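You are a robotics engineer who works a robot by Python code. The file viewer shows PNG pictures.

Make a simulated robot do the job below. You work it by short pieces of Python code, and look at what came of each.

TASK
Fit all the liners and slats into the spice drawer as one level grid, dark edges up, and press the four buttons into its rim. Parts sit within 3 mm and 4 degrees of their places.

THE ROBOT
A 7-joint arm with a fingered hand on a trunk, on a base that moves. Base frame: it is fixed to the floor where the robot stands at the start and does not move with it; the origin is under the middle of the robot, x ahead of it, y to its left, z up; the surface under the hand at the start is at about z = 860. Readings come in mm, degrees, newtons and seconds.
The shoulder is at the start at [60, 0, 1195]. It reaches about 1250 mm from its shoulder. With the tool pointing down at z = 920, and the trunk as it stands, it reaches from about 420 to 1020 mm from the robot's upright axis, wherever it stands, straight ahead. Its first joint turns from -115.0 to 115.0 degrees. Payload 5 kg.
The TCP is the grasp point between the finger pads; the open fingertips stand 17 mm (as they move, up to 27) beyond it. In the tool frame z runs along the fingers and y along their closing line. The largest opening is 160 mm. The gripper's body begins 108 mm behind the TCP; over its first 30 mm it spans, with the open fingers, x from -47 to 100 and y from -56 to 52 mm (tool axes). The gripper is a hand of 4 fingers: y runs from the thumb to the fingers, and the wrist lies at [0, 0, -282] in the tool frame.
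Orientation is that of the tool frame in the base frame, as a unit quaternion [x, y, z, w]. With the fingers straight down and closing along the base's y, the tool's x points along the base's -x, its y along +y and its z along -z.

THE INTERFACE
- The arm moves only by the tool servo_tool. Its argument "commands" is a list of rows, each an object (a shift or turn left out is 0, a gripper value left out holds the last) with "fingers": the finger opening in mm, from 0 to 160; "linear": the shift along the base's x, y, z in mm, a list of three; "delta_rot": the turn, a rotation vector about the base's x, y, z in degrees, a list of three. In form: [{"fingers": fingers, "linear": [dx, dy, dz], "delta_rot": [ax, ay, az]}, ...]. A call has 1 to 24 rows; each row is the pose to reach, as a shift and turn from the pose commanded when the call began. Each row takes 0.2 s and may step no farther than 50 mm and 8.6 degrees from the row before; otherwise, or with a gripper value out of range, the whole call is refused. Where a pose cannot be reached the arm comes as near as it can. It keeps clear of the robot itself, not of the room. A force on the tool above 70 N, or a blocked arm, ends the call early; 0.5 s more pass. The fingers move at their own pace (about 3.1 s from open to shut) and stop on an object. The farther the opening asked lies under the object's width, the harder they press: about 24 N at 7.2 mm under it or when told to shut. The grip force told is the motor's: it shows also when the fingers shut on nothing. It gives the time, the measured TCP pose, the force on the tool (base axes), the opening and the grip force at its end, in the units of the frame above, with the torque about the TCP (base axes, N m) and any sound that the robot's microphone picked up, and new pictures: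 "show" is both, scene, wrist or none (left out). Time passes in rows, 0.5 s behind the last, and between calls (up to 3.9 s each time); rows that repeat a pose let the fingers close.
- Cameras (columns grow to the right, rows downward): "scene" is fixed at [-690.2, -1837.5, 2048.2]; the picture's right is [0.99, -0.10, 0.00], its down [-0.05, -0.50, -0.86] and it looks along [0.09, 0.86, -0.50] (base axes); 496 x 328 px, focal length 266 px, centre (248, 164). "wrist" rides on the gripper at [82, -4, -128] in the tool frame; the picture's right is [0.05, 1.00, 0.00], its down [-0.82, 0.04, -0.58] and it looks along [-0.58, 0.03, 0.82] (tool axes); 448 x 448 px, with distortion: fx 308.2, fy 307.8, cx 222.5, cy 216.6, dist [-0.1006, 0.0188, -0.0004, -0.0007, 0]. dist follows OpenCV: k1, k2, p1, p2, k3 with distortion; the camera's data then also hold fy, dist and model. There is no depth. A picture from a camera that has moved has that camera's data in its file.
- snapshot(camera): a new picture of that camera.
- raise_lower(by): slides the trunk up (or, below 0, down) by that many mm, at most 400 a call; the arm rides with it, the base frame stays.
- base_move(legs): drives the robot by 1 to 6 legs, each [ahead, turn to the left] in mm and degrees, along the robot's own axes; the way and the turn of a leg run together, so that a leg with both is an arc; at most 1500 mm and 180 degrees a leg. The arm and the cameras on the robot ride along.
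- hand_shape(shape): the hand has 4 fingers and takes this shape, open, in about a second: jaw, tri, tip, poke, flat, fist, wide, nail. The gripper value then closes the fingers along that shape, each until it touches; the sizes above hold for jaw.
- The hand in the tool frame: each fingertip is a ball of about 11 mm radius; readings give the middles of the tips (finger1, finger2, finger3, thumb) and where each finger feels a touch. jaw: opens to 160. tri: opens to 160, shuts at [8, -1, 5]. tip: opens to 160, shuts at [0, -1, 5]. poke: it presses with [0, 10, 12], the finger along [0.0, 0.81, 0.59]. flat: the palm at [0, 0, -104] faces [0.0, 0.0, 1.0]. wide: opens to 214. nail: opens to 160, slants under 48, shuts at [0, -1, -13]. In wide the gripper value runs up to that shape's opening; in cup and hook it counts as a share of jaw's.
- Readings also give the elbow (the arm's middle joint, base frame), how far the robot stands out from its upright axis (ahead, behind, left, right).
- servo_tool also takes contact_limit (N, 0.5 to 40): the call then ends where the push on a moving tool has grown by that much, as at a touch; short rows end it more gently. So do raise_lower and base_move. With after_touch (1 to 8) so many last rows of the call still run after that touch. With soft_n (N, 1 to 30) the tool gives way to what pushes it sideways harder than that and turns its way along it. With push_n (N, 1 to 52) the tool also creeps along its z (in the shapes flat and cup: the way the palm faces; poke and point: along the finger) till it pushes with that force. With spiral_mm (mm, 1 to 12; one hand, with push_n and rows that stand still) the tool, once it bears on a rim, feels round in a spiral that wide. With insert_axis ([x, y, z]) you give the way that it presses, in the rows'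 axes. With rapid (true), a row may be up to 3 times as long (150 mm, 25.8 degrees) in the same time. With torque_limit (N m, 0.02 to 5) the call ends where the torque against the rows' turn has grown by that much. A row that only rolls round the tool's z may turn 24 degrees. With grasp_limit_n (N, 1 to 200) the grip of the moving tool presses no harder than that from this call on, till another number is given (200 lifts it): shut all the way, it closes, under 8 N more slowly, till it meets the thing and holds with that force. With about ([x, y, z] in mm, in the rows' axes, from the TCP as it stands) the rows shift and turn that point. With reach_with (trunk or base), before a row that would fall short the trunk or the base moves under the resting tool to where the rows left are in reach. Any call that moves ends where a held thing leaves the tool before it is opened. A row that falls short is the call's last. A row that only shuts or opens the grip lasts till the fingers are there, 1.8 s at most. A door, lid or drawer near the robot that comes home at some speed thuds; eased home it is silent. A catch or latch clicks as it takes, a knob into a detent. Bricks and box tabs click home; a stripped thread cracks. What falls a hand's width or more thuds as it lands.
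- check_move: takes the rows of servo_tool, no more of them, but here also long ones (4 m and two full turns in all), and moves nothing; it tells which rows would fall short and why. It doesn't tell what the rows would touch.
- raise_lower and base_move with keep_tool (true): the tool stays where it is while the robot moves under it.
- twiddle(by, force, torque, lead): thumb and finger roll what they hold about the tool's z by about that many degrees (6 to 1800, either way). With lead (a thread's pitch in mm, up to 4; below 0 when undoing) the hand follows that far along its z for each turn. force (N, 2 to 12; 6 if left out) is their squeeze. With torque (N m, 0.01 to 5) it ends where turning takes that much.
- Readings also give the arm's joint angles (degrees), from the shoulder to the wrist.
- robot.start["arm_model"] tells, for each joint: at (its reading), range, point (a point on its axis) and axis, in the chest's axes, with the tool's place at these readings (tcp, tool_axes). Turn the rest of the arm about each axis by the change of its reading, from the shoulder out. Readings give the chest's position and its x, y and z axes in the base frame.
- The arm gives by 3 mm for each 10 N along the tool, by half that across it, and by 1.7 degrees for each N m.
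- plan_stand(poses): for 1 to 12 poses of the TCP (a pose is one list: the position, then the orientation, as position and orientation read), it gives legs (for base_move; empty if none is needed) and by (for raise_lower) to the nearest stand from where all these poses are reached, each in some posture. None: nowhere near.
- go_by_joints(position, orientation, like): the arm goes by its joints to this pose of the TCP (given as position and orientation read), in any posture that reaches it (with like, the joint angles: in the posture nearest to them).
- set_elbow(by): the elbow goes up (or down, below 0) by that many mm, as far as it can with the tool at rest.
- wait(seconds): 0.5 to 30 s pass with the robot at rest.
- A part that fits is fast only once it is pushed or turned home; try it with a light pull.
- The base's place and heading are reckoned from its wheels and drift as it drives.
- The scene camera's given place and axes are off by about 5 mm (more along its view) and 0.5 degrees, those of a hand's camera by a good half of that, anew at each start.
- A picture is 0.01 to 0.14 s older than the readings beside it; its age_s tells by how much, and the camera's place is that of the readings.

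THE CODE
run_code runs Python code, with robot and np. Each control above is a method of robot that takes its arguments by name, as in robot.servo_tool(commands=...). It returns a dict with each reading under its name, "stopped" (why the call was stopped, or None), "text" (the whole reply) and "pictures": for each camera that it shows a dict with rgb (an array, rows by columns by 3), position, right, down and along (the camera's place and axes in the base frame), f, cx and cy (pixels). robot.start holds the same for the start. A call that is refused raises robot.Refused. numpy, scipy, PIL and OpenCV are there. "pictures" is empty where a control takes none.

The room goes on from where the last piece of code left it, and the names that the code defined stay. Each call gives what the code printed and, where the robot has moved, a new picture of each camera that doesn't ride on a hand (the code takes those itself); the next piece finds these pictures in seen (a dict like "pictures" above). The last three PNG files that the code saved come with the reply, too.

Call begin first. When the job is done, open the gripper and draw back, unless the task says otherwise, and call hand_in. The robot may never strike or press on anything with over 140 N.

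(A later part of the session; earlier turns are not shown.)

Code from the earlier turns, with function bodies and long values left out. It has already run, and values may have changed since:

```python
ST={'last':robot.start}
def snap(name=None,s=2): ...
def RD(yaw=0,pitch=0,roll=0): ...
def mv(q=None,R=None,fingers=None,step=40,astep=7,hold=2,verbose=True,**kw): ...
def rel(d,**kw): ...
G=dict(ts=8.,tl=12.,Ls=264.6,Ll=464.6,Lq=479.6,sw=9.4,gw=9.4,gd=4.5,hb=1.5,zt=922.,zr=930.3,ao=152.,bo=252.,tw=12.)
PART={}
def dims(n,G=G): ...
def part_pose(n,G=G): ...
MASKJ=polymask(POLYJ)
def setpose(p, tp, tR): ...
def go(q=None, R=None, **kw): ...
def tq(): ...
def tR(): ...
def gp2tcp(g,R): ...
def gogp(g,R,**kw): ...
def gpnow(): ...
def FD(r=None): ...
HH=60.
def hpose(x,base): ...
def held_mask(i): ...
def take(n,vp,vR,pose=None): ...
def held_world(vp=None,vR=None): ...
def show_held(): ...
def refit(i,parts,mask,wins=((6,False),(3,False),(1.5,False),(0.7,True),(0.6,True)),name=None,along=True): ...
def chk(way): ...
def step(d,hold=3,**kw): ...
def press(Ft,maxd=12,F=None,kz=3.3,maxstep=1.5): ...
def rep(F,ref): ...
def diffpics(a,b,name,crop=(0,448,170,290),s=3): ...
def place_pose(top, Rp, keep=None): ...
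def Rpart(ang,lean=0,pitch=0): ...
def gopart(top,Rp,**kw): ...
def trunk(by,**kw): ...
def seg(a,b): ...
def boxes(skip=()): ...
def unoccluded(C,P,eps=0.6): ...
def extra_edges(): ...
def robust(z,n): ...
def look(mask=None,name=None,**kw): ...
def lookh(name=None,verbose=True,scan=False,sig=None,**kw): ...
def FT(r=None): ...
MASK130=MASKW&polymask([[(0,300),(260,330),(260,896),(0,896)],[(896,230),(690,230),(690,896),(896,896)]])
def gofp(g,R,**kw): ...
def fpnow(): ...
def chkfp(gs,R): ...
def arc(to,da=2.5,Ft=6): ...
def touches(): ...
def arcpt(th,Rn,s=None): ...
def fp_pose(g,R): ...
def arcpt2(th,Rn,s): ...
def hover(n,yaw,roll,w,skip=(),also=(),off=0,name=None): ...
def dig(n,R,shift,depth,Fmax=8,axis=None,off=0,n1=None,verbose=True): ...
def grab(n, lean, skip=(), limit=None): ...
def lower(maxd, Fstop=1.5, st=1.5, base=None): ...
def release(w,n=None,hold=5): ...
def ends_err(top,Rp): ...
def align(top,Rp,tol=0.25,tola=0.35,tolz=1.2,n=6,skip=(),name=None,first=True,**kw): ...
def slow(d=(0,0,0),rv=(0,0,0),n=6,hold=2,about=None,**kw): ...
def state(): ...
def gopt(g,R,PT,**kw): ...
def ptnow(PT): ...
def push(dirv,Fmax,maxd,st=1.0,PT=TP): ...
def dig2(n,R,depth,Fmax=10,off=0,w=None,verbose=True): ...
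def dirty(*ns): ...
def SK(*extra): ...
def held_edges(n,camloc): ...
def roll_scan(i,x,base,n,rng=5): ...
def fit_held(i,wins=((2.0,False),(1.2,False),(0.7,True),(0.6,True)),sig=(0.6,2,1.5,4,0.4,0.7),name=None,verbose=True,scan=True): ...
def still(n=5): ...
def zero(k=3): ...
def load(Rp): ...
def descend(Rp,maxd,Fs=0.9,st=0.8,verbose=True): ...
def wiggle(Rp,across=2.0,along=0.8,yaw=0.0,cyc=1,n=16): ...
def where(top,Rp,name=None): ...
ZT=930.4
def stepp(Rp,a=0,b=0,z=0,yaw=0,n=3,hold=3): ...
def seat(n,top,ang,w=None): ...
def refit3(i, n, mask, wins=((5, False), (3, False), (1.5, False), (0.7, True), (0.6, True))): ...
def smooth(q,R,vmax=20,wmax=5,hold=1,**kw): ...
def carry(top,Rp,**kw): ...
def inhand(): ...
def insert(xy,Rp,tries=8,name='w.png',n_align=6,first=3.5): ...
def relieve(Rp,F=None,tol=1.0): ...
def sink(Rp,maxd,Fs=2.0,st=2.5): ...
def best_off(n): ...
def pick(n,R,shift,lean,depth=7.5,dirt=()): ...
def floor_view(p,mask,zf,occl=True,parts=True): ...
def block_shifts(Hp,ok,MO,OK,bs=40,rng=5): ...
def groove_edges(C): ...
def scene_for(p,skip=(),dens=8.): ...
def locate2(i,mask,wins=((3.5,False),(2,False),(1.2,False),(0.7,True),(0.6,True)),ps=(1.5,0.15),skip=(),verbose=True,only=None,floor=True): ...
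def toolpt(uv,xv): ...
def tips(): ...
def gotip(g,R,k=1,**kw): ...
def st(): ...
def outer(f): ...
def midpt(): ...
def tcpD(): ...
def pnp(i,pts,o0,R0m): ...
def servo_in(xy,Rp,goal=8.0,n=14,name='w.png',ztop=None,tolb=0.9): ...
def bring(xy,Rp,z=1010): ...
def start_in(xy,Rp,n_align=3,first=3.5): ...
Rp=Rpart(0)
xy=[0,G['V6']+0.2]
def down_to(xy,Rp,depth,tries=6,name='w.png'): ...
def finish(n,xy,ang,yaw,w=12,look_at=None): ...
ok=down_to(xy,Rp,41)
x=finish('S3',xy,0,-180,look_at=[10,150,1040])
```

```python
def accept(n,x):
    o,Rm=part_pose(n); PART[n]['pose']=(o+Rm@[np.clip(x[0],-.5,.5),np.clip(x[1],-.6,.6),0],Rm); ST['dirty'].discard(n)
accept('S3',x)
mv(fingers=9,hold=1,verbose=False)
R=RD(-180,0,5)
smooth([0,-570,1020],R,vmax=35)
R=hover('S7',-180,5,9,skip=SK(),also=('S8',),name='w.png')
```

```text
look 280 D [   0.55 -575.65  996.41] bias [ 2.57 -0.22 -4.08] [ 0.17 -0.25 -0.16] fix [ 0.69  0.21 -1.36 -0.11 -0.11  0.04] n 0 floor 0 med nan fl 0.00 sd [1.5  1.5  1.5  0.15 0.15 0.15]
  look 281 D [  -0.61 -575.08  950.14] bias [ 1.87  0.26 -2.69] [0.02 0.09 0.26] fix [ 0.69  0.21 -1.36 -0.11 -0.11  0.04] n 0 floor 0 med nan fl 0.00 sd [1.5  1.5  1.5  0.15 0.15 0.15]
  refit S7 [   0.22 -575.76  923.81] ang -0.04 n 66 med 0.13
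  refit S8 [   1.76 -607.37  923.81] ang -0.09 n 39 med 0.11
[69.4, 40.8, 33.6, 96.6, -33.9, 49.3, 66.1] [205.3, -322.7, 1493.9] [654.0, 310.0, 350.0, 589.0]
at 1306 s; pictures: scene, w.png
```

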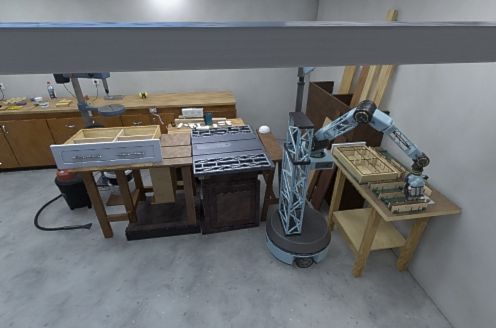

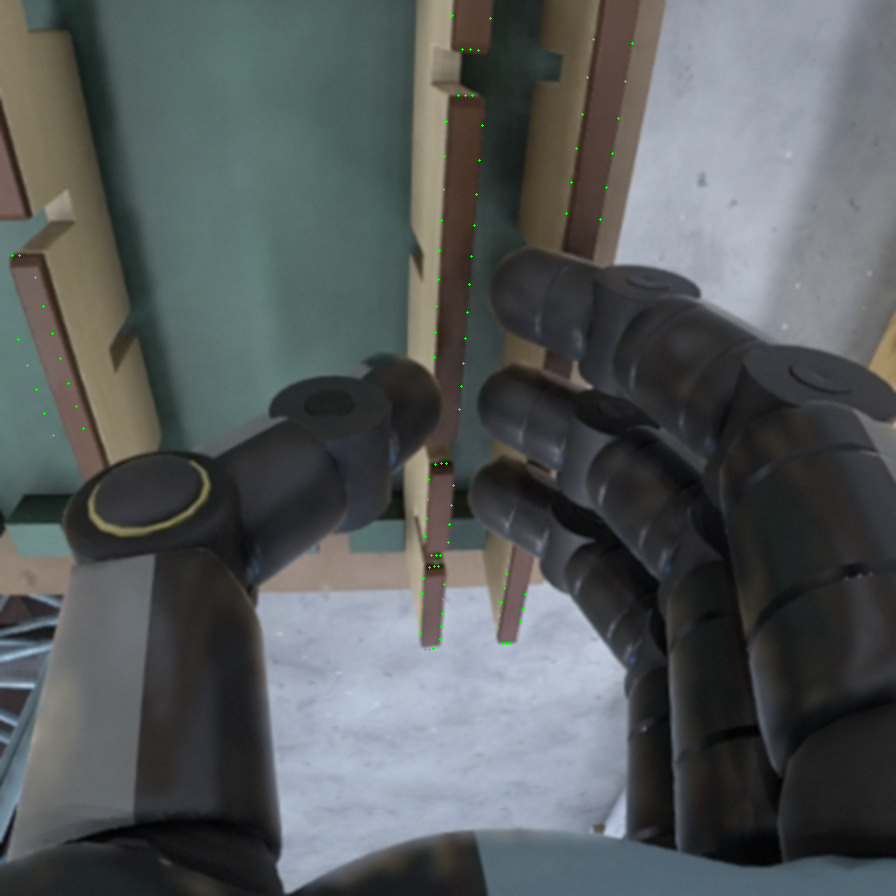

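```python
G['S7u'],G['S7v'],G['S8u'],G['S8v']=0.1,-576.5,-0.1,-608.2
look(skip=SK())
pick('S7',R,[0,5.4,0],1,depth=8.2,dirt=('S8',))
```

```text
look 282 D [  -0.47 -575.62  951.42] bias [ 2.   -0.28 -1.4 ] [0.08 0.22 0.26] fix [ 1.15 -0.42 -0.25 -0.06  0.03  0.04] n 81 floor 0 med 0.20 fl 0.00 sd [0.32 0.39 0.41 0.14 0.11 0.05]
[ 0.   5.4 -8.2] [-0.32  0.7   4.67] 9.1 [(38.0, 0.7), (39.0, 0.5), (39.3, 0.6), None]
closed 4.4 23.7 [[2.6, 5.6], [3.1, 5.3], [2.5, 6.5], [-5.5, 3.9]] [-0.03  0.06  2.19]
  look 283 D [   7.84 -569.96  921.38] bias [ 1.75 -0.07 -0.56] [-0.22  0.11  0.15] fix [ 0.92 -0.11 -0.8  -0.09 -0.04  0.04] n 0 floor 0 med nan fl 0.00 sd [1.5  1.5  1.5  0.15 0.15 0.15]
in hand [-7.72  1.85 -2.28] up [0.   0.02 1.  ]
[-0.03 -0.6  -0.9 ] [[3.1, 5.1], [2.4, 5.0], [2.4, 6.6], [-5.1, 3.2]]
  held S7 x [ 0.84 -0.68  0.76  0.34 -0.4   0.03] o [-6.89  1.17 -1.52] n 107 bot 37 med 0.15 sd [0.16 0.05 0.33 0.08 0.16 0.03]
  look 284 D [   8.56 -569.51  943.89] bias [ 2.46 -0.04 -2.06] [-0.09  0.2   0.21] fix [ 0.92 -0.11 -0.8  -0.09 -0.04  0.04] n 0 floor 0 med nan fl 0.00 sd [1.5  1.5  1.5  0.15 0.15 0.15]
  part top [   1.67 -570.53  945.5 ] bottom ends [-130.85 -571.    886.64] [ 133.17 -571.16  884.38] lean -0.53
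at 1338 s; pictures: scene, w2.png
```

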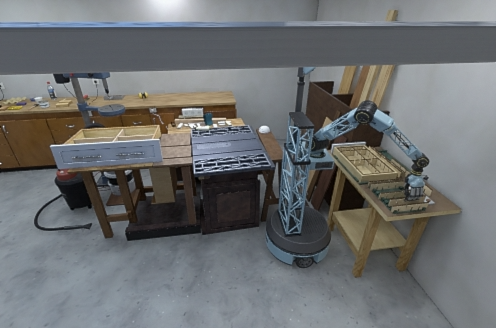

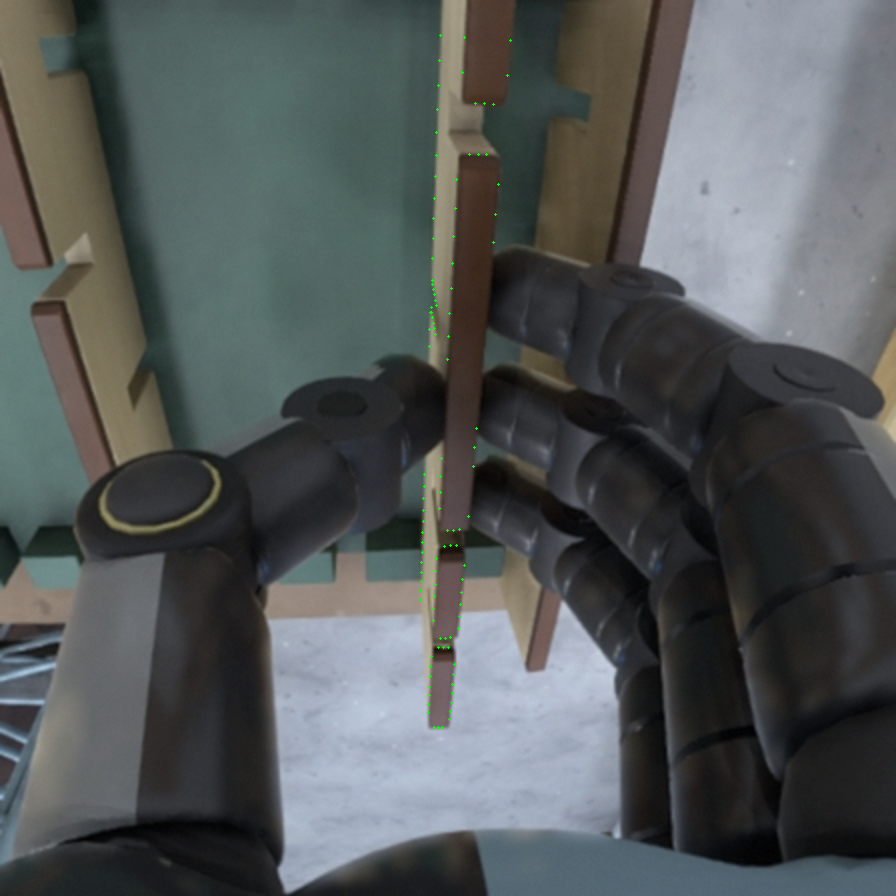

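```python
Rp=Rpart(0); xy=[0,G['V0']+0.1]
bring(xy,Rp); ok=start_in(xy,Rp); print(ok)
if ok: ok=down_to(xy,Rp,36.5); print(ok)
```

```text
held S7 x [ 0.91 -0.57  0.7   0.84 -0.61  0.17] o [-6.82  1.28 -1.58] n 105 bot 36 med 0.13 sd [0.12 0.05 0.31 0.08 0.18 0.03]
  look 285 D [   5.4  -174.57 1009.61] bias [ 0.96  0.2  -0.9 ] [ 0.05 -0.25  0.03] fix [-0.24  1.09 -0.79 -0.19 -0.24 -0.05] n 186 floor 32 med 0.21 fl 0.42 sd [0.21 0.29 0.12 0.06 0.05 0.03]
  part top [  -1.44 -175.7  1011.17] bottom ends [-133.2  -174.25  950.61] [ 130.83 -175.82  951.75] lean 0.64
  align 0 along -0.70 across [0.65 1.64] z [ 0.46 -0.14] lean -0.18 hx [ 0.9  -0.56  0.68  0.91 -0.66  0.18]
  align 1 along 0.29 across [-0.7  -2.25] z [ 0.23 -0.06] lean -0.16 hx [ 0.9  -0.56  0.8   0.9  -0.66  0.19]
  align 2 along 0.58 across [-0.33  0.27] z [-0.5  -0.24] lean 0.34 hx [ 0.89 -0.56  0.8   0.92 -0.65  0.19]
  zero [ 0.07 -0.2  -0.62] [-0.02 -0.01  0.03]
  down 4.5 free F [ 0.    0.25 -0.12] T [-0.    0.03 -0.02]
  at along 0.57 across [1.11 2.29] z [-0.76 -0.36] lean 0.87 hx [ 0.9  -0.33  0.5   1.49 -0.57  0.14]
    F [-0.07  0.68 -0.01] T [ 0.   -0.01 -0.04]
  at along -0.50 across [ 0.21 -0.95] z [-0.88 -0.27] lean 0.93 hx [ 0.93 -0.33  0.54  1.5  -0.56  0.15]
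    F [-0.47  0.35 -0.31] T [ 0.01 -0.02 -0.01]
  at along 0.74 across [-1.21 -0.04] z [-0.18  0.43] lean 0.94 hx [ 0.94 -0.32  0.49  1.52 -0.55  0.16]
    F [-0.12  0.32 -0.41] T [-0.    0.03 -0.04]
  at along -0.07 across [1.16 0.03] z [-0.94 -0.4 ] lean 0.91 hx [ 0.93 -0.32  0.52  1.51 -0.55  0.15]
    F [-0.35  0.52 -0.31] T [0.03 0.01 0.01]
  at along -0.09 across [-0.13  1.19] z [-1.3  -0.67] lean 0.84 hx [ 0.92 -0.32  0.47  1.49 -0.56  0.15]
    F [ 0.22  0.37 -0.04] T [-0.    0.04 -0.04]
  at along 0.10 across [0.25 0.44] z [-1.15 -0.1 ] lean 0.77 hx [ 0.84 -0.38  0.79  1.36 -0.43 -0.16]
    F [ 0.24  0.24 -0.28] T [ 0.03  0.02 -0.02]
  at along 0.20 across [-0.95 -0.77] z [-3.22 -1.83] lean 0.78 hx [ 0.86 -0.38  0.67  1.36 -0.38 -0.15]
    F [-0.19  0.26 -0.35] T [-0.    0.03  0.  ]
  at along 0.40 across [-0.02  0.24] z [-2.58 -1.38] lean 0.79 hx [ 0.85 -0.38  0.74  1.35 -0.42 -0.16]
    F [ 0.27  0.1  -0.46] T [0.05 0.02 0.  ]
  at along -0.83 across [0.15 0.51] z [-4.12 -2.93] lean 0.71 hx [ 0.84 -0.38  0.76  1.33 -0.42 -0.16]
    F [0.16 0.28 0.01] T [ 0.04  0.05 -0.04]
  at along -0.25 across [0.19 0.52] z [-5.9  -4.76] lean 0.73 hx [ 0.85 -0.38  0.7   1.36 -0.41 -0.16]
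    F [-0.02 -0.11  0.21] T [ 0.02  0.04 -0.04]
  at along 0.13 across [0.03 0.3 ] z [-7.37 -6.34] lean 0.70 hx [ 0.85 -0.38  0.75  1.32 -0.43 -0.15]
    F [0.97 0.   0.12] T [ 0.03  0.01 -0.04]
  at along 0.86 across [-0.28  0.3 ] z [-8.66 -7.75] lean 0.85 hx [ 0.89 -0.34  0.76  1.51 -0.45 -0.19]
  IN [0.97 0.   0.12] [ 0.03  0.01 -0.04]
True
  sank 17.0 [ 0.23  0.36 -0.55] [ 0.05  0.01 -0.04] [[2.8, 4.9], [2.9, 5.2], [4.3, 5.6], [-4.9, 3.9]]
  at along -0.12 across [0.09 0.22] z [-26.16 -24.95] lean 0.99 hx [ 0.87 -0.35  0.58  1.62 -0.35 -0.1 ]
  sank 10.944663920462233 [-0.39 -0.01 -0.13] [ 0.03  0.   -0.03] [[2.9, 5.5], [2.4, 5.2], [2.5, 5.3], [-4.8, 4.0]]
  at along -0.15 across [0.76 0.29] z [-36.09 -35.29] lean 0.85 hx [ 0.89 -0.49  0.44  1.36 -0.45  0.05]
True
at 1387 s; pictures: scene, w.png
```

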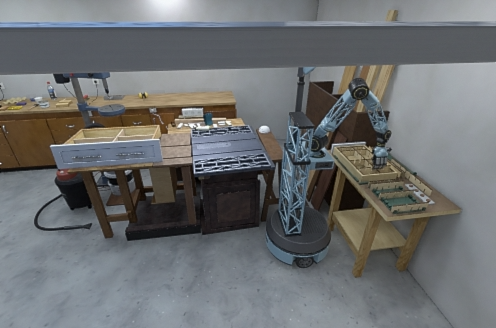

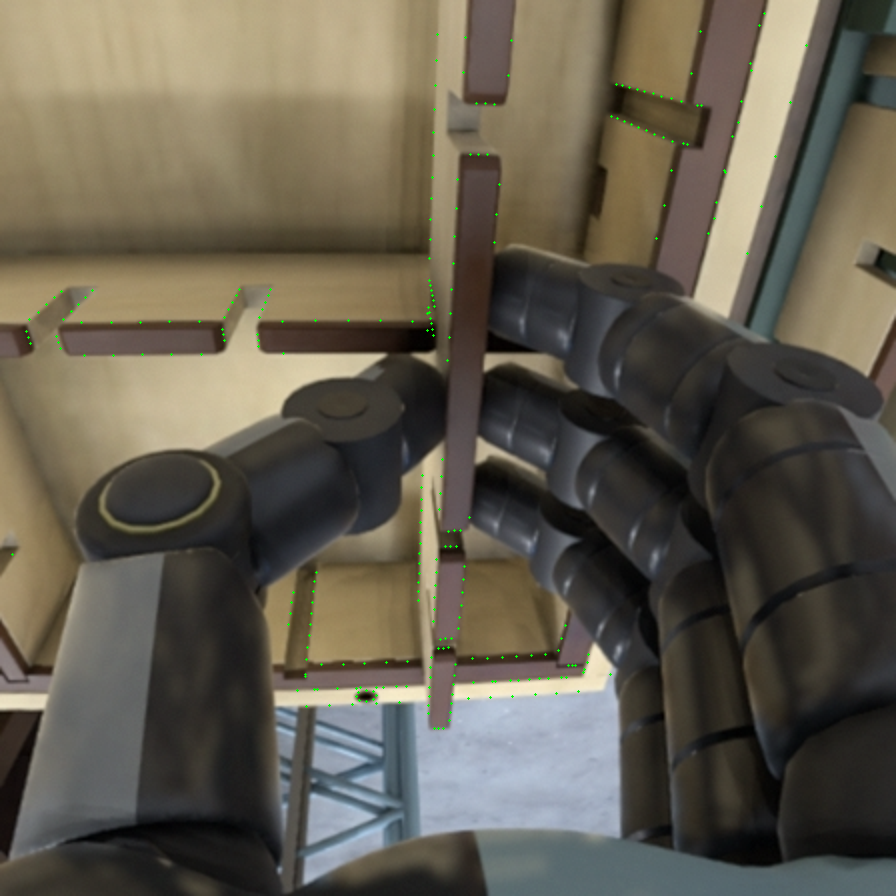

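```python
x=finish('S7',xy,0,-180,look_at=[10,-160,1040]); accept('S7',x)
for yaw in (-90,90):
    R=RD(yaw,0,4.5)
    print(yaw,chk([([100,-200,1040],RD(-90,0,0)),([100,-200,1040],RD(yaw/2-45,0,0)),([262,-254,1000],R),([262,-254,920],R),([262,-254,1010],R),([-82,0,1010],R),([-82,0,950],R)]).split('\nfingertips')[0])
```

```text
released 11.0 [-0.41 -0.14 -0.33] []
  look 304 D [   9.63 -160.51 1038.73] bias [ 0.66  0.41 -1.44] [ 0.01  0.04 -0.02] fix [ 1.25  1.78  1.05 -0.16 -0.22  0.04] n 418 floor 54 med 0.21 fl 0.36 sd [0.21 0.33 0.14 0.06 0.05 0.02]
  seat S7 along -0.29 across -0.42 yaw -0.09 dz -2.22 pitch 0.45 n 106 sd [0.25 0.1  0.06 0.95 0.42]
-90 every row is in reach
90 would fall short: row 2, 3 (row 2: joint 6, 7 at its end (1 is at the shoulder); short by 1.0 mm and 17.0 degrees; another posture of the arm reaches the last pose; with reach_with the robot looks for a place from which the rows are in reach)
at 1393 s; pictures: scene, w2.png, w.png
```

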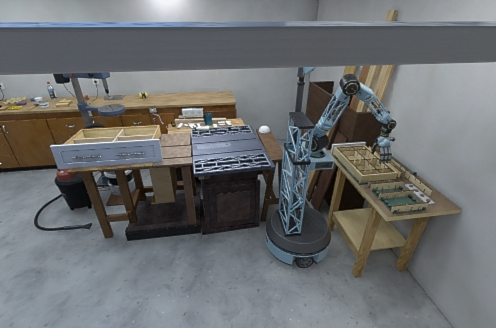

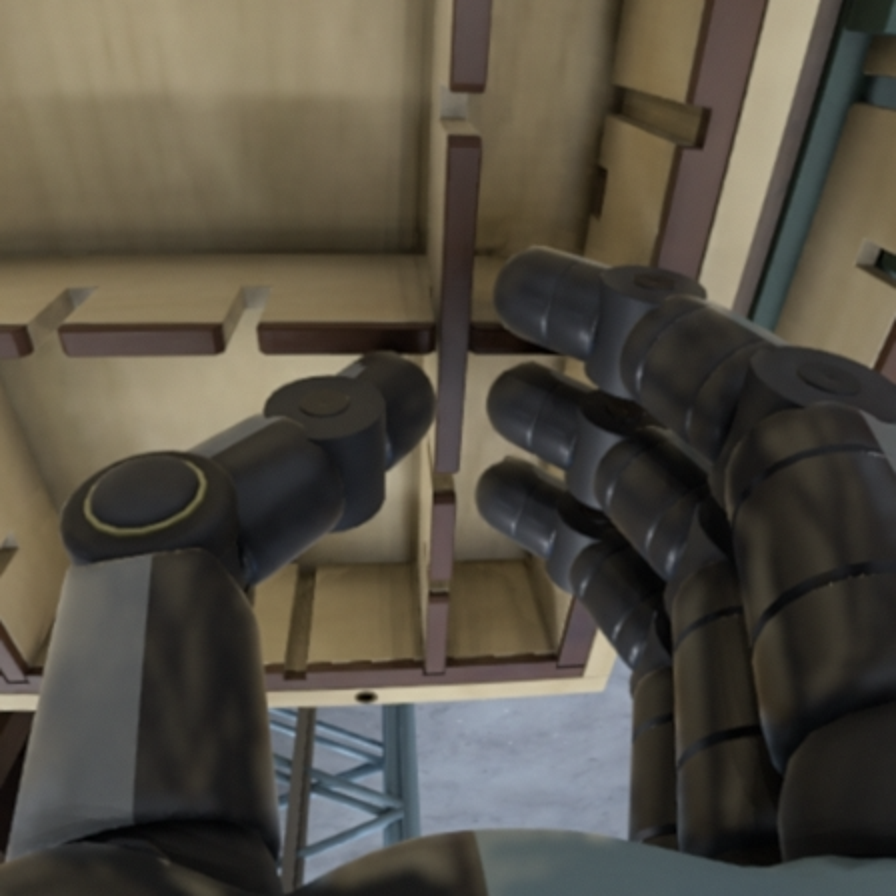

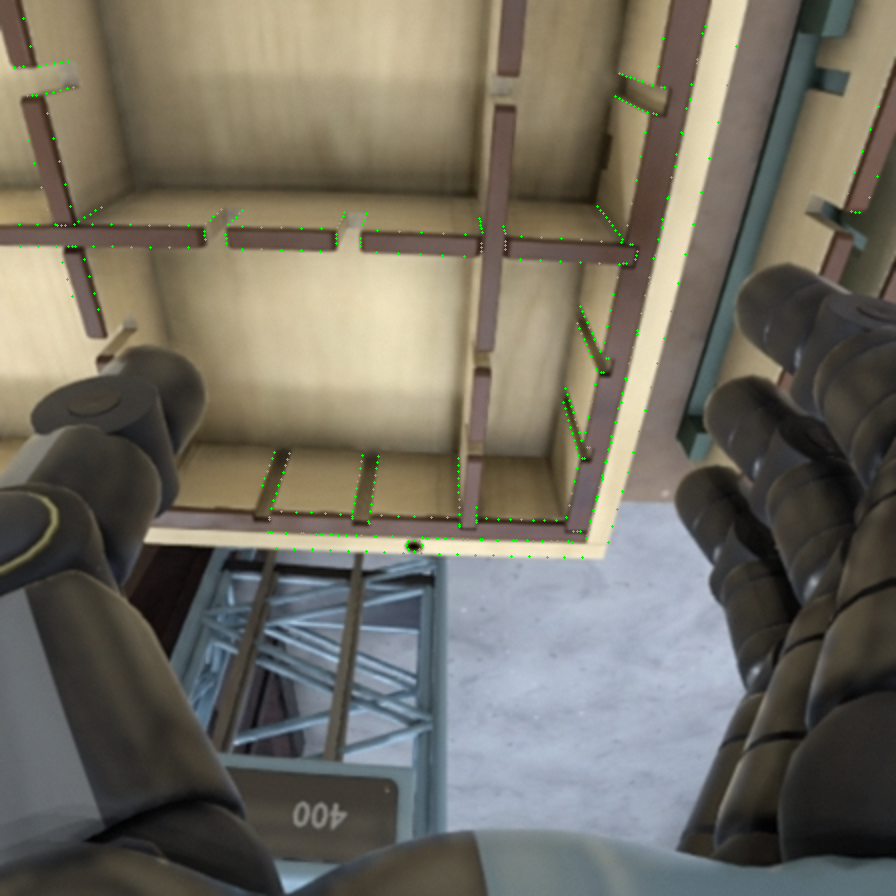

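```python
mv(fingers=9,hold=1,verbose=False)
R=RD(-90,0,5)
smooth([255,-254,1020],R,vmax=35,wmax=8)
R=hover('L3',-90,5,9,skip=SK(),name='w.png')
```

```text
look 305 D [ 261.45 -254.24  998.95] bias [ 0.55 -0.04 -1.24] [-0.18 -0.03 -0.01] fix [-0.32  2.07 -0.73 -0.2  -0.13 -0.  ] n 39 floor 0 med 0.24 fl 0.00 sd [0.49 0.59 0.62 0.13 0.14 0.12]
  look 306 D [ 260.82 -253.97  948.02] bias [-0.2  -0.23 -1.96] [-0.34 -0.1  -0.11] fix [ 0.39  1.17 -1.61 -0.18 -0.17  0.05] n 20 floor 0 med 0.20 fl 0.00 sd [0.43 0.57 0.83 0.14 0.14 0.13]
  refit L3 [ 262.67 -251.78  923.81] ang 90.68 n 85 med 0.24
[49.5, 53.2, 55.2, 90.6, -49.5, 57.6, 16.3] [358.3, -291.3, 1418.5] [856.0, 310.0, 350.0, 384.0]
at 1402 s; pictures: scene, w.png
```

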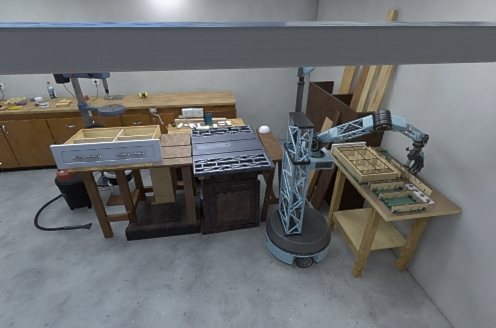

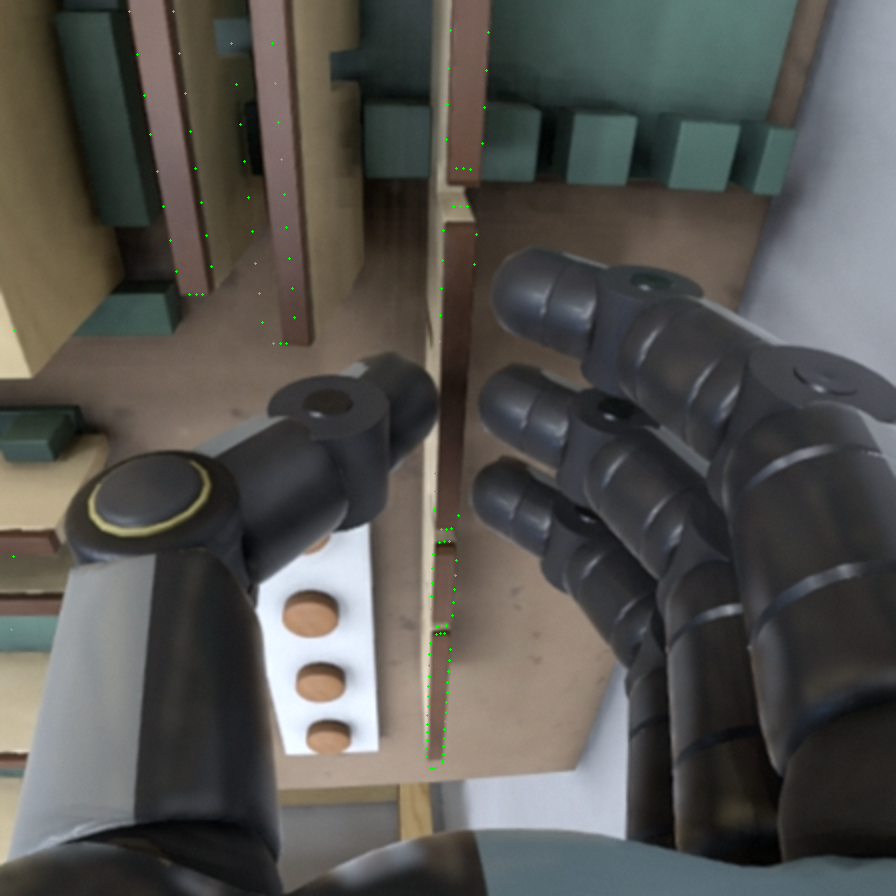

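```python
G['L3v']=-255.5; G['L3y']=0.3
x=refit3(ST['pic'],'L3',MASKJ); o,Rm=part_pose('L3'); o2=o+Rm@[x[0],x[1],0]; G['L3u'],G['L3v']=o2[:2]; G['L3y']+=x[2]; print(o2,G['L3y'])
G['L2u']=221.
pick('L3',R,[0.3,0,0],0.5,depth=8.0-min(x[3],0))
```

```text
seat L3 along -0.83 across -0.48 yaw 0.46 dz -3.77 pitch -0.72 n 126 sd [0.22 0.07 0.03 0.5  0.15]
[ 263.15 -256.33  923.81] 0.7574212544187017
[  0.3    0.   -11.77] [-0.5   0.29 -0.21] 9.2 [None, None, None, None]
closed 2.2 23.9 [[2.7, 4.8], [2.8, 6.1], [4.6, 5.9], [-5.0, 5.2]] [-0.25 -0.08  0.83]
  look 307 D [ 263.12 -256.67  917.04] bias [ 0.41 -0.57 -1.9 ] [-0.63 -0.1  -0.04] fix [-1.06  1.14 -2.06 -0.16 -0.14  0.06] n 17 floor 0 med 0.17 fl 0.00 sd [0.51 0.65 1.03 0.14 0.15 0.13]
in hand [ 0.31  2.21 -6.6 ] up [-0.01 -0.    1.  ]
[-0.3   0.02 -0.4 ] [[2.6, 4.9], [3.0, 5.9], [2.6, 6.0], [-4.5, 4.9]]
  held L3 x [ 0.77 -0.83  0.83  1.48 -0.09  0.6 ] o [ 1.08  1.38 -5.77] n 129 bot 49 med 0.20 sd [0.24 0.06 0.57 0.08 0.21 0.02]
  look 308 D [ 261.39 -256.87  940.51] bias [-1.12 -0.77 -2.43] [-0.47 -0.21 -0.1 ] fix [ 0.29  1.49 -2.68 -0.15 -0.17  0.07] n 17 floor 0 med 0.17 fl 0.00 sd [0.52 0.65 1.17 0.14 0.15 0.13]
  part top [ 262.25 -255.77  946.38] bottom ends [ 261.67 -487.6   885.86] [261.01 -23.68 886.91] lean 0.86
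at 1429 s; pictures: scene, w2.png
```

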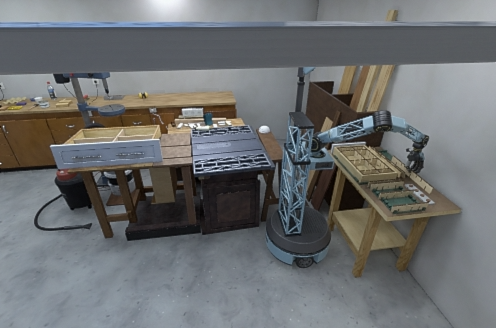

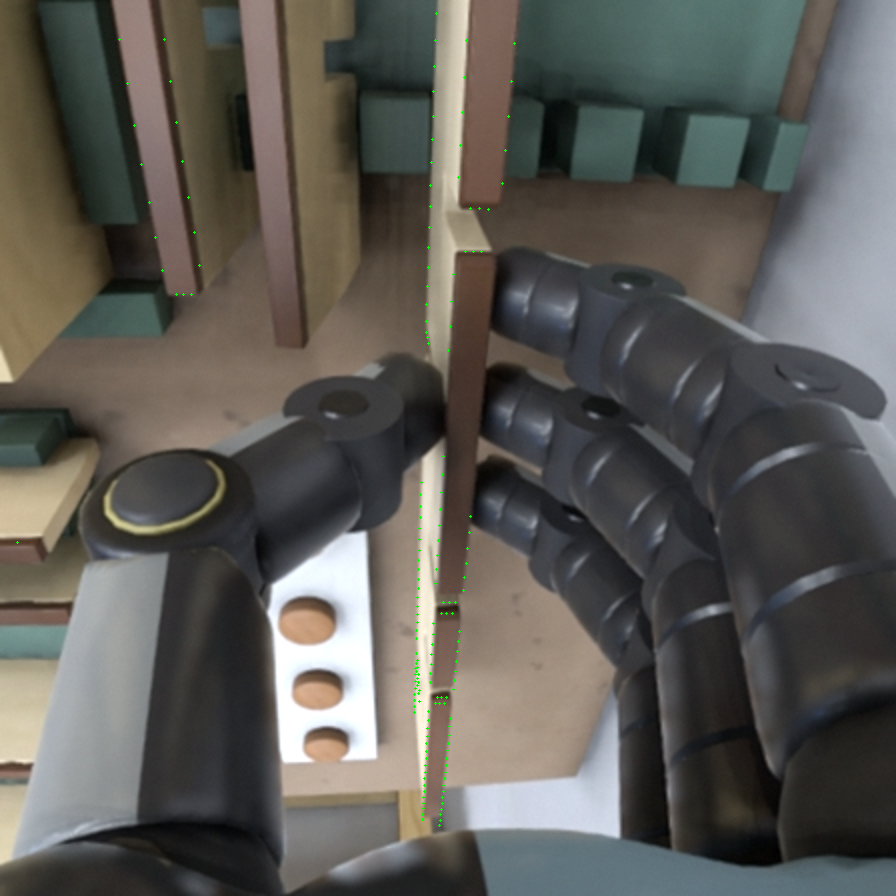

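```python
Rp=Rpart(90); xy=[G['A0']-0.05,0.0]
ST['fix']=np.zeros(6)
o,Rm=held_world(); carry([o[0],o[1],1015],Rp,vmax=15); carry([100,0,1015],Rp); lookh(skip=SK(),wins=((6,False),(3.5,False),(2,False),(1.2,False),(0.7,True),(0.6,True)))
bring(xy,Rp); print(ST['last']['joint angles']); ok=start_in(xy,Rp,first=4.5); print(ok)
```

```text
held L3 x [ 0.83 -0.88  1.14  1.25  0.26  0.92] o [ 1.14  1.33 -5.46] n 129 bot 48 med 0.18 sd [0.21 0.05 0.52 0.08 0.21 0.02]
  look 309 D [ 100.6    -0.15 1010.96] bias [ 0.26  0.19 -0.59] [ 0.15  0.22 -0.09] fix [-0.46  1.85  1.46  0.01  0.03 -0.04] n 304 floor 28 med 0.26 fl 0.42 sd [0.28 0.16 0.14 0.04 0.07 0.02]
  part top [ 101.4     0.95 1016.53] bottom ends [ 100.08 -229.93  952.51] [102.31 233.92 960.57] lean 0.20
  held L3 x [ 0.36 -1.18  2.06  0.49  0.02  0.64] o [ 0.67  1.03 -4.55] n 138 bot 51 med 0.18 sd [0.19 0.05 0.45 0.08 0.13 0.02]
  look 310 D [ -83.65   -0.91 1004.3 ] bias [-0.77  0.48 -0.73] [-0.02 -0.04  0.03] fix [-0.19  0.09 -0.61 -0.07 -0.01 -0.04] n 310 floor 13 med 0.26 fl 0.36 sd [0.28 0.14 0.18 0.03 0.07 0.02]
  part top [ -83.1    -0.18 1008.92] bottom ends [ -80.49 -232.59  950.76] [-83.58 231.31 947.11] lean -1.01
[77.4, 15.6, 91.9, 144.6, -32.1, 34.2, 36.8]
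  align 0 along 0.66 across [ 0.57 -1.  ] z [-3.5  -0.54] lean 0.30 hx [ 0.29 -1.04  3.42  0.82  0.61  0.77]
  align 1 along -0.39 across [ 0.13 -1.28] z [-0.97  2.06] lean 0.26 hx [ 0.24 -1.03  3.6   0.83  0.64  0.78]
  align 2 along -0.24 across [-1.06  1.62] z [ 0.83 -0.89] lean -0.11 hx [ 0.29 -1.03  3.45  0.85  0.67  0.77]
  zero [-0.03 -0.02 -1.47] [0. 0. 0.]
  down 5.5 free F [-0.02 -0.15  0.03] T [-0.02 -0.02  0.  ]
  at along -0.03 across [-2.11  1.64] z [ 0.57 -0.3 ] lean -0.16 hx [ 0.32 -1.09  3.29  0.82  0.75  0.66]
    F [ 0.18 -0.06  0.11] T [ 0.01 -0.01  0.01]
  at along -0.05 across [-0.06  1.32] z [-1.03 -1.01] lean -0.28 hx [ 0.19 -1.18  3.48  0.71  0.88  0.46]
    F [ 0.03  0.14 -0.14] T [0.02 0.02 0.02]
  at along -0.10 across [-1.17  0.14] z [-0.56 -0.57] lean -0.25 hx [ 0.19 -1.17  3.52  0.71  0.9   0.46]
    F [0.11 0.19 0.26] T [ 0.01  0.04 -0.04]
  at along -0.09 across [-1.17  0.17] z [-0.49 -0.57] lean -0.28 hx [ 0.18 -1.18  3.51  0.69  0.89  0.46]
    F [ 0.02  0.08 -0.04] T [0.03 0.02 0.02]
  at along 0.07 across [ 1.72 -0.91] z [-0.86 -0.99] lean -0.28 hx [ 0.19 -1.19  3.48  0.67  0.89  0.45]
    F [ 0.36 -0.25  0.18] T [0.03 0.02 0.01]
  at along 0.08 across [-0.36  1.24] z [-1.43 -1.35] lean -0.28 hx [ 0.19 -1.17  3.5   0.7   0.91  0.45]
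    F [-0.39 -0.12 -0.26] T [-0.   -0.01  0.  ]
  at along -0.03 across [-1.36  0.02] z [-0.88 -0.78] lean -0.28 hx [ 0.21 -1.18  3.43  0.69  0.93  0.45]
    F [-0.07  0.08  0.19] T [-0.01  0.01 -0.02]
  at along 0.08 across [ 1.58 -0.93] z [-0.43 -0.33] lean -0.29 hx [ 0.21 -1.19  3.44  0.68  0.93  0.44]
    F [ 0.12 -0.1   0.31] T [-0.   -0.03  0.  ]
  at along 0.05 across [ 1.61 -0.9 ] z [-0.45 -0.32] lean -0.32 hx [ 0.21 -1.19  3.41  0.66  0.93  0.44]
    F [-0.19  0.11  0.15] T [-0.   -0.02  0.01]
  at along -0.97 across [-1.29  0.07] z [-0.18 -0.54] lean -0.26 hx [ 0.19 -1.18  3.46  0.7   0.91  0.45]
    F [0.31 0.   0.05] T [-0.02  0.01  0.  ]
  at along 0.06 across [-0.47  1.04] z [-0.76 -0.67] lean -0.28 hx [ 0.19 -1.18  3.49  0.7   0.92  0.45]
    F [0.45 0.03 0.54] T [-0.02  0.01  0.03]
  at along -0.08 across [-0.9   0.52] z [-1.56 -1.41] lean -0.31 hx [ 0.2  -1.18  3.5   0.68  0.93  0.45]
    F [-0.03  0.13  0.13] T [0.02 0.01 0.01]
  at along -0.02 across [ 1.1  -1.42] z [-0.72 -0.84] lean -0.36 hx [ 0.22 -1.2   3.4   0.65  0.92  0.44]
    F [-0.38 -0.37 -0.12] T [-0.03 -0.03 -0.02]
  at along 0.33 across [-0.45  0.98] z [-0.87 -0.82] lean -0.24 hx [ 0.21 -1.19  3.44  0.68  0.94  0.44]
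    F [-0.11  0.12  0.16] T [ 0.01  0.03 -0.02]
False
at 1471 s; pictures: scene, w.png
```

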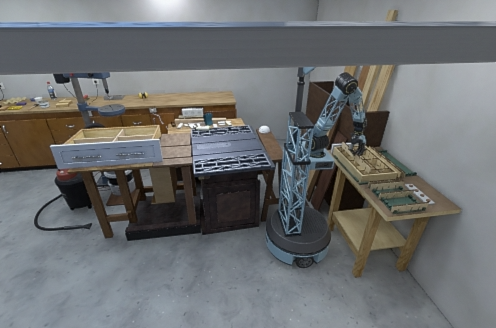

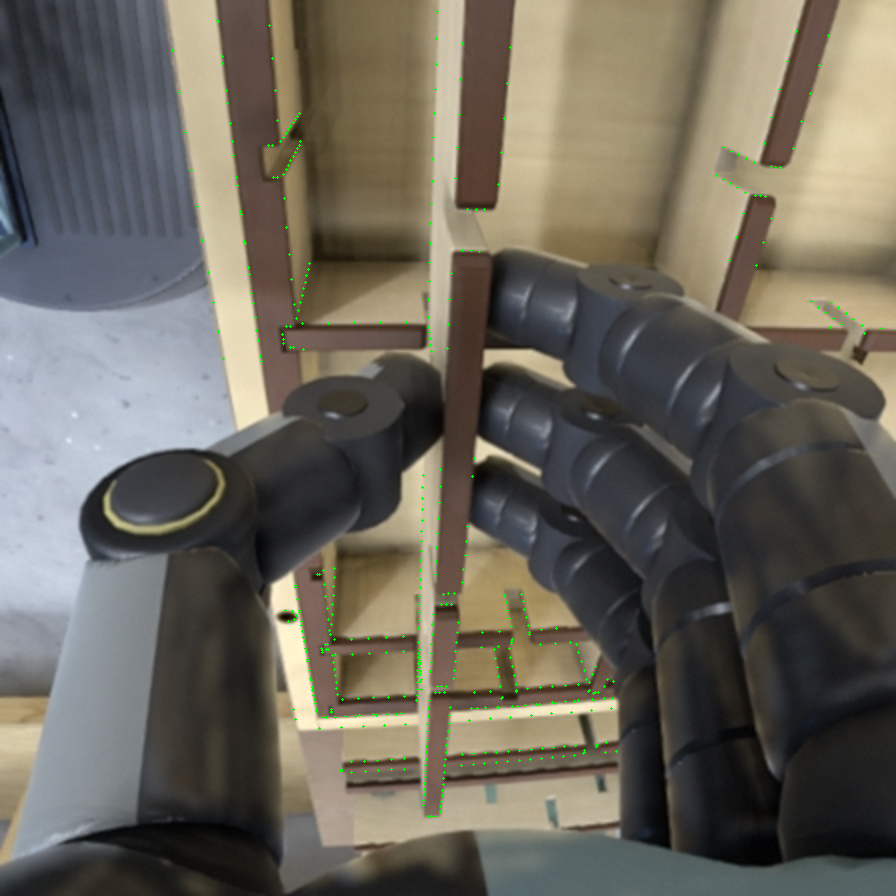

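```python
def servo_in(xy,Rp,goal=8.5,n=16,name='w.png',tolb=0.9):
    t0=np.array([xy[0],xy[1],ZT+HH]); L=dims(ST['held'])[0]
    for k in range(n):
        e=where(t0,Rp,name); F,T=load(Rp)
        if e[:,2].max()<-goal+1.5: print('  IN',F,T); return True
        db=-e[:,1].mean(); dy=-np.degrees((e[1,1]-e[0,1])/L); da=-e[:,0].mean()
        if abs(F[0])>1.2: da=F[0]/4
        off=np.abs(e[:,1]).max(); touch=F[2]>0.9 or abs(T[1])>0.09 or abs(e[0,2]-e[1,2])>3.5
        dz=0 if (touch or off>2.2) else (-1.5 if off<tolb else -0.8)
        if touch and (off<1.3 or k%3==2): wiggle(Rp,1.3,0.7,yaw=0.25*264/L)
        if F[2]>2: dz=0.6
        F,T=stepp(Rp,np.clip(da*0.6,-0.8,0.8),np.clip(db*0.6,-1.2,1.2),dz,yaw=np.clip(dy*0.55,-0.5,0.5)); print('    F',F,'T',T)
    return False
ok=servo_in(xy,Rp); print(ok)
```

```text
at along 0.16 across [-0.68  0.83] z [-0.33 -0.53] lean -0.28 hx [ 0.19 -1.19  3.49  0.68  0.91  0.45]
    F [-0.2   0.13  0.13] T [0.02 0.03 0.02]
  at along 0.60 across [ 1.24 -1.15] z [-2.1  -1.78] lean -0.30 hx [ 0.24 -1.19  3.36  0.66  0.97  0.44]
    F [ 0.24  0.1  -0.23] T [0.01 0.01 0.03]
  at along -0.12 across [ 0.79 -0.82] z [-3.04 -3.35] lean -0.35 hx [ 0.26 -1.23  3.28  0.58  0.91  0.38]
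    F [-0.36 -0.04  0.26] T [ 0.    0.03 -0.01]
  at along -0.17 across [-0.82  0.69] z [-4.12 -4.61] lean -0.29 hx [ 0.21 -1.19  3.45  0.69  0.91  0.46]
    F [ 0.02 -0.12  0.42] T [0.   0.   0.01]
  at along -0.18 across [-0.56  0.38] z [-6.36 -6.02] lean -0.22 hx [ 0.23 -1.2   3.39  0.67  0.97  0.52]
    F [-0.13 -0.13  0.74] T [-0.04 -0.09 -0.01]
  at along -0.34 across [-0.34 -0.69] z [-9.32 -8.51] lean -0.43 hx [-0.15 -1.2   3.98  0.47  0.9   0.63]
  IN [-0.13 -0.13  0.74] [-0.04 -0.09 -0.01]
True
at 1477 s; pictures: scene, w.png
```

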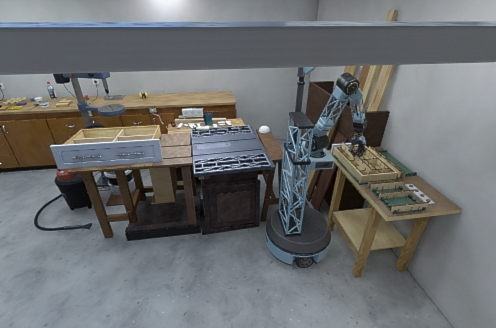

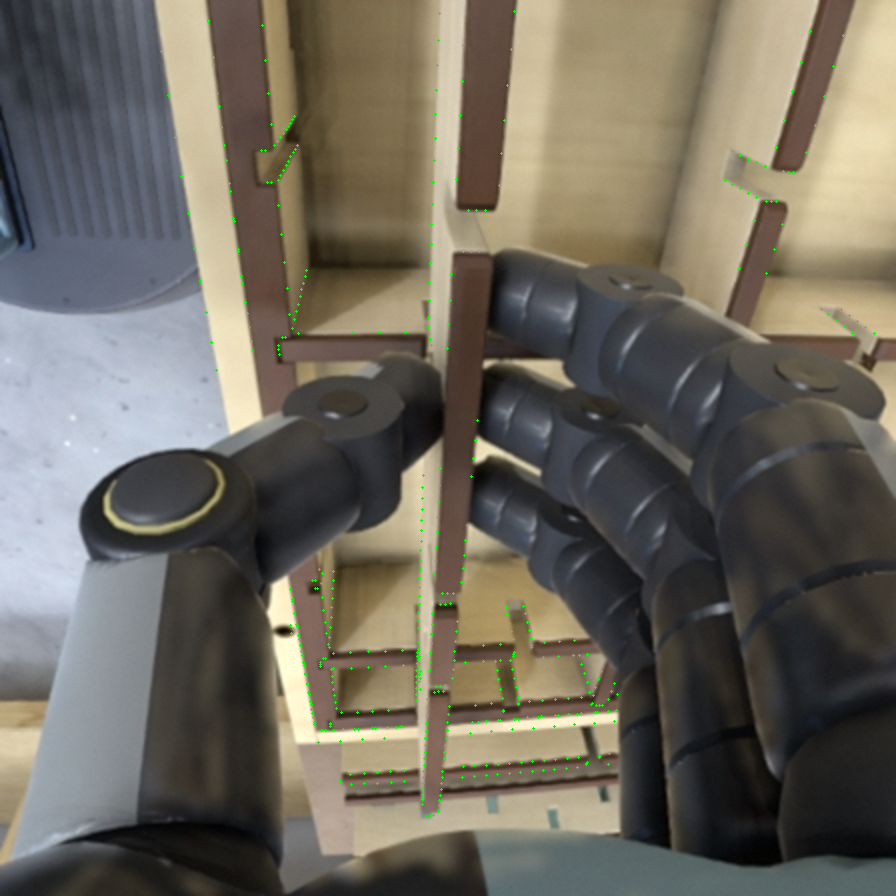

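```python
ok=down_to(xy,Rp,35.5,tries=3); print(ok)
```

```text
sank 17.0 [-0.18  0.1  -0.15] [-0.   -0.01 -0.03] [[2.8, 4.9], [3.5, 5.7], [2.7, 5.1], [-5.4, 5.2]]
  at along -0.06 across [-0.79 -0.41] z [-24.98 -23.82] lean -0.82 hx [ 0.23 -1.34  3.41  0.04  1.05  0.57]
  sink blocked at 11.0 [-0.54  0.41  4.64] [0.09 0.07 0.  ] [[3.5, 5.2], [3.2, 6.6], [3.1, 5.8], [-7.0, 7.4]]
  at along -0.12 across [-0.92 -1.15] z [-32.29 -35.84] lean -1.38 hx [ 0.62 -1.58  2.87 -0.57  0.57  0.74]
  wiggle 1.2 0.8 0.11381271922659107 F [0.79 0.33 5.25] T [0.11 0.06 0.01]
  at along -0.38 across [-0.53 -1.87] z [-35.   -33.14] lean -0.48 hx [ 0.53 -1.36  3.11  0.19  0.76  0.44]
  sink blocked at 1.4321550217227923 [-0.58 -0.76  8.82] [0.08 0.06 0.03] [[2.7, 4.3], [2.9, 5.7], [2.9, 5.0], [-7.3, 9.7]]
  at along 0.00 across [-0.56 -1.92] z [-35.27 -33.57] lean -0.73 hx [ 0.42 -1.25  3.23  0.02  0.79  0.44]
  wiggle 1.2 0.8 0.11381271922659107 F [0.3  1.47 8.84] T [ 0.16  0.03 -0.02]
  at along -0.17 across [-0.68 -1.8 ] z [-35.83 -32.98] lean -0.73 hx [ 0.37 -1.04  3.32  0.12  1.12  0.39]
  sink blocked at 1.0932849879568494 [-0.73 -0.57  8.55] [ 0.11  0.09 -0.01] [[3.1, 4.7], [4.0, 6.0], [2.9, 6.2], [-8.6, 9.2]]
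  at along 0.16 across [-0.64 -1.56] z [-34.65 -33.17] lean -0.83 hx [ 0.52 -1.02  2.84  0.04  0.97  0.37]
  wiggle 1.2 0.8 0.11381271922659107 F [ 0.08 -0.61  9.09] T [0.13 0.05 0.02]
  at along 0.34 across [-0.1 -1.2] z [-34.4  -33.43] lean -0.62 hx [ 0.58 -0.91  2.71  0.17  1.02  0.49]
  sink blocked at 1.5884527024236945 [ 0.09 -0.53 15.79] [ 0.23  0.05 -0.01] [[2.6, 4.1], [2.7, 5.9], [4.1, 5.7], [-8.9, 10.0]]
  at along 0.53 across [-0.09 -0.75] z [-34.61 -33.08] lean -0.40 hx [ 0.68 -0.79  2.46  0.27  1.13  0.46]
  wiggle 1.2 0.8 0.11381271922659107 F [ 0.67 -0.36 15.44] T [0.2  0.06 0.01]
  at along 0.10 across [-0.12 -0.67] z [-34.83 -32.94] lean -0.37 hx [ 0.69 -0.72  2.46  0.37  1.15  0.45]
  sink blocked at 1.612055796051834 [ 1.   -0.62 15.56] [0.19 0.03 0.02] [[4.2, 4.9], [4.7, 6.4], [4.2, 6.5], [-8.5, 10.7]]
  at along 0.20 across [ 0.43 -0.21] z [-34.36 -33.53] lean 0.10 hx [ 0.79 -0.26  2.    0.9   1.01  0.48]
  wiggle 1.2 0.8 0.11381271922659107 F [-0.1  -0.5  19.31] T [0.17 0.07 0.  ]
  at along 0.42 across [0.66 0.38] z [-33.72 -34.69] lean 0.66 hx [0.69 0.03 2.22 1.2  0.98 0.54]
False
at 1526 s; pictures: scene, w.png
```

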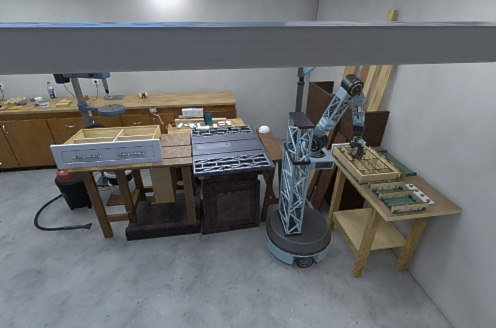

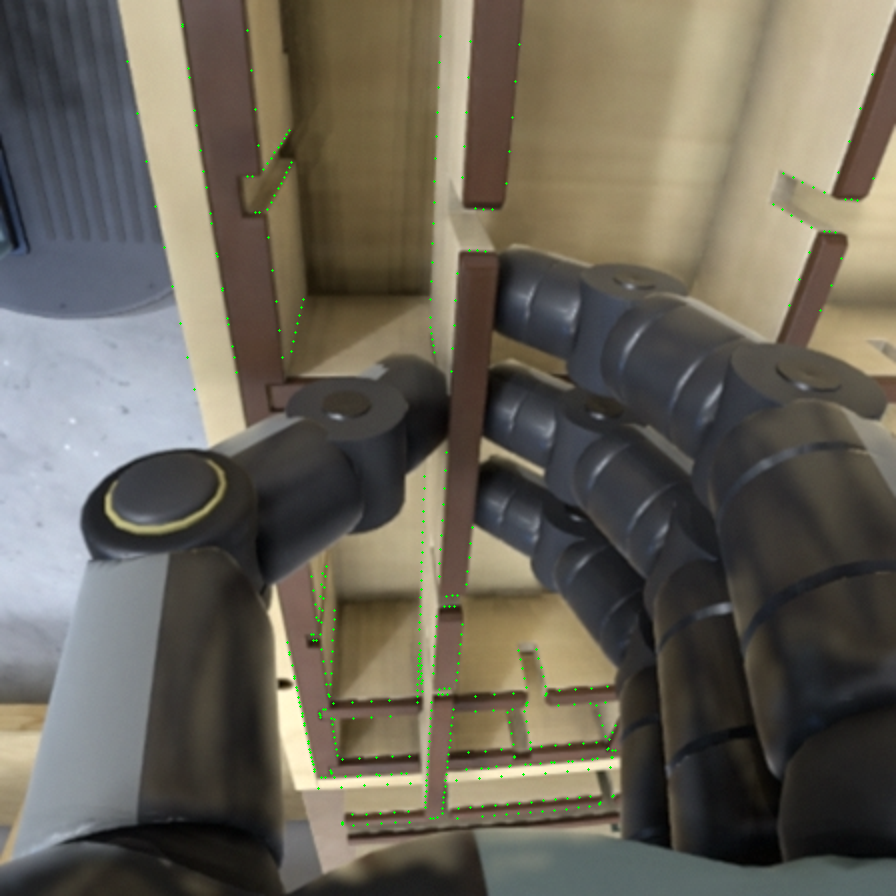

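```python
for k in range(5):
    F=step([0,0,1.5],hold=2)
    if F[2]<1.5: break
print(F)
def down_to(xy,Rp,depth,tries=6,name='w.png'):
    t0=np.array([xy[0],xy[1],ZT+HH]); L=dims(ST['held'])[0]; e=ends_err(t0,Rp)
    for k in range(tries+3):
        rem=depth+e[:,2].mean()
        if rem<1.0: return True
        tot,b=sink(Rp,min(rem,17),st=2.2); tt=touches(); e=where(t0,Rp,name)
        if b and depth+e[:,2].mean()<3.5: step([0,0,1.2],hold=2); print('  stop: tips near the grid'); return True
        o,Rm=held_world(); d=(o-t0)@Rp
        pit=np.degrees((e[1,2]-e[0,2])/L)
        slow(Rp@np.array([0,-np.clip(d[1]*0.7,-1,1),0]),Rp@np.array([0,np.clip(pit*0.6,-0.5,0.5),0]),n=3,hold=2,about=o-tcpD())
        if b:
            F,T=wiggle(Rp,1.2,0.8,yaw=0.2*264/L); e=where(t0,Rp,name)
            if F[2]>5: return False
    return False
x=finish('L3',xy,90,-90,look_at=[-30,10,1040])
```

```text
[ 1.63 -0.21 -1.71]
released 12.9 [ 0.5  -0.03 -0.05] []
  look 346 D [ -31.41    8.62 1035.75] bias [ 0.48 -0.65  0.93] [-0.04  0.13 -0.21] fix [3.95 0.63 0.26 0.   0.06 0.01] n 570 floor 56 med 0.28 fl 0.40 sd [0.23 0.15 0.15 0.03 0.05 0.02]
  seat L3 along 1.81 across 0.91 yaw -0.17 dz 18.98 pitch 2.18 n 148 sd [0.41 0.34 0.16 1.72 0.83]
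at 1535 s; pictures: scene, w2.png, w.png
```

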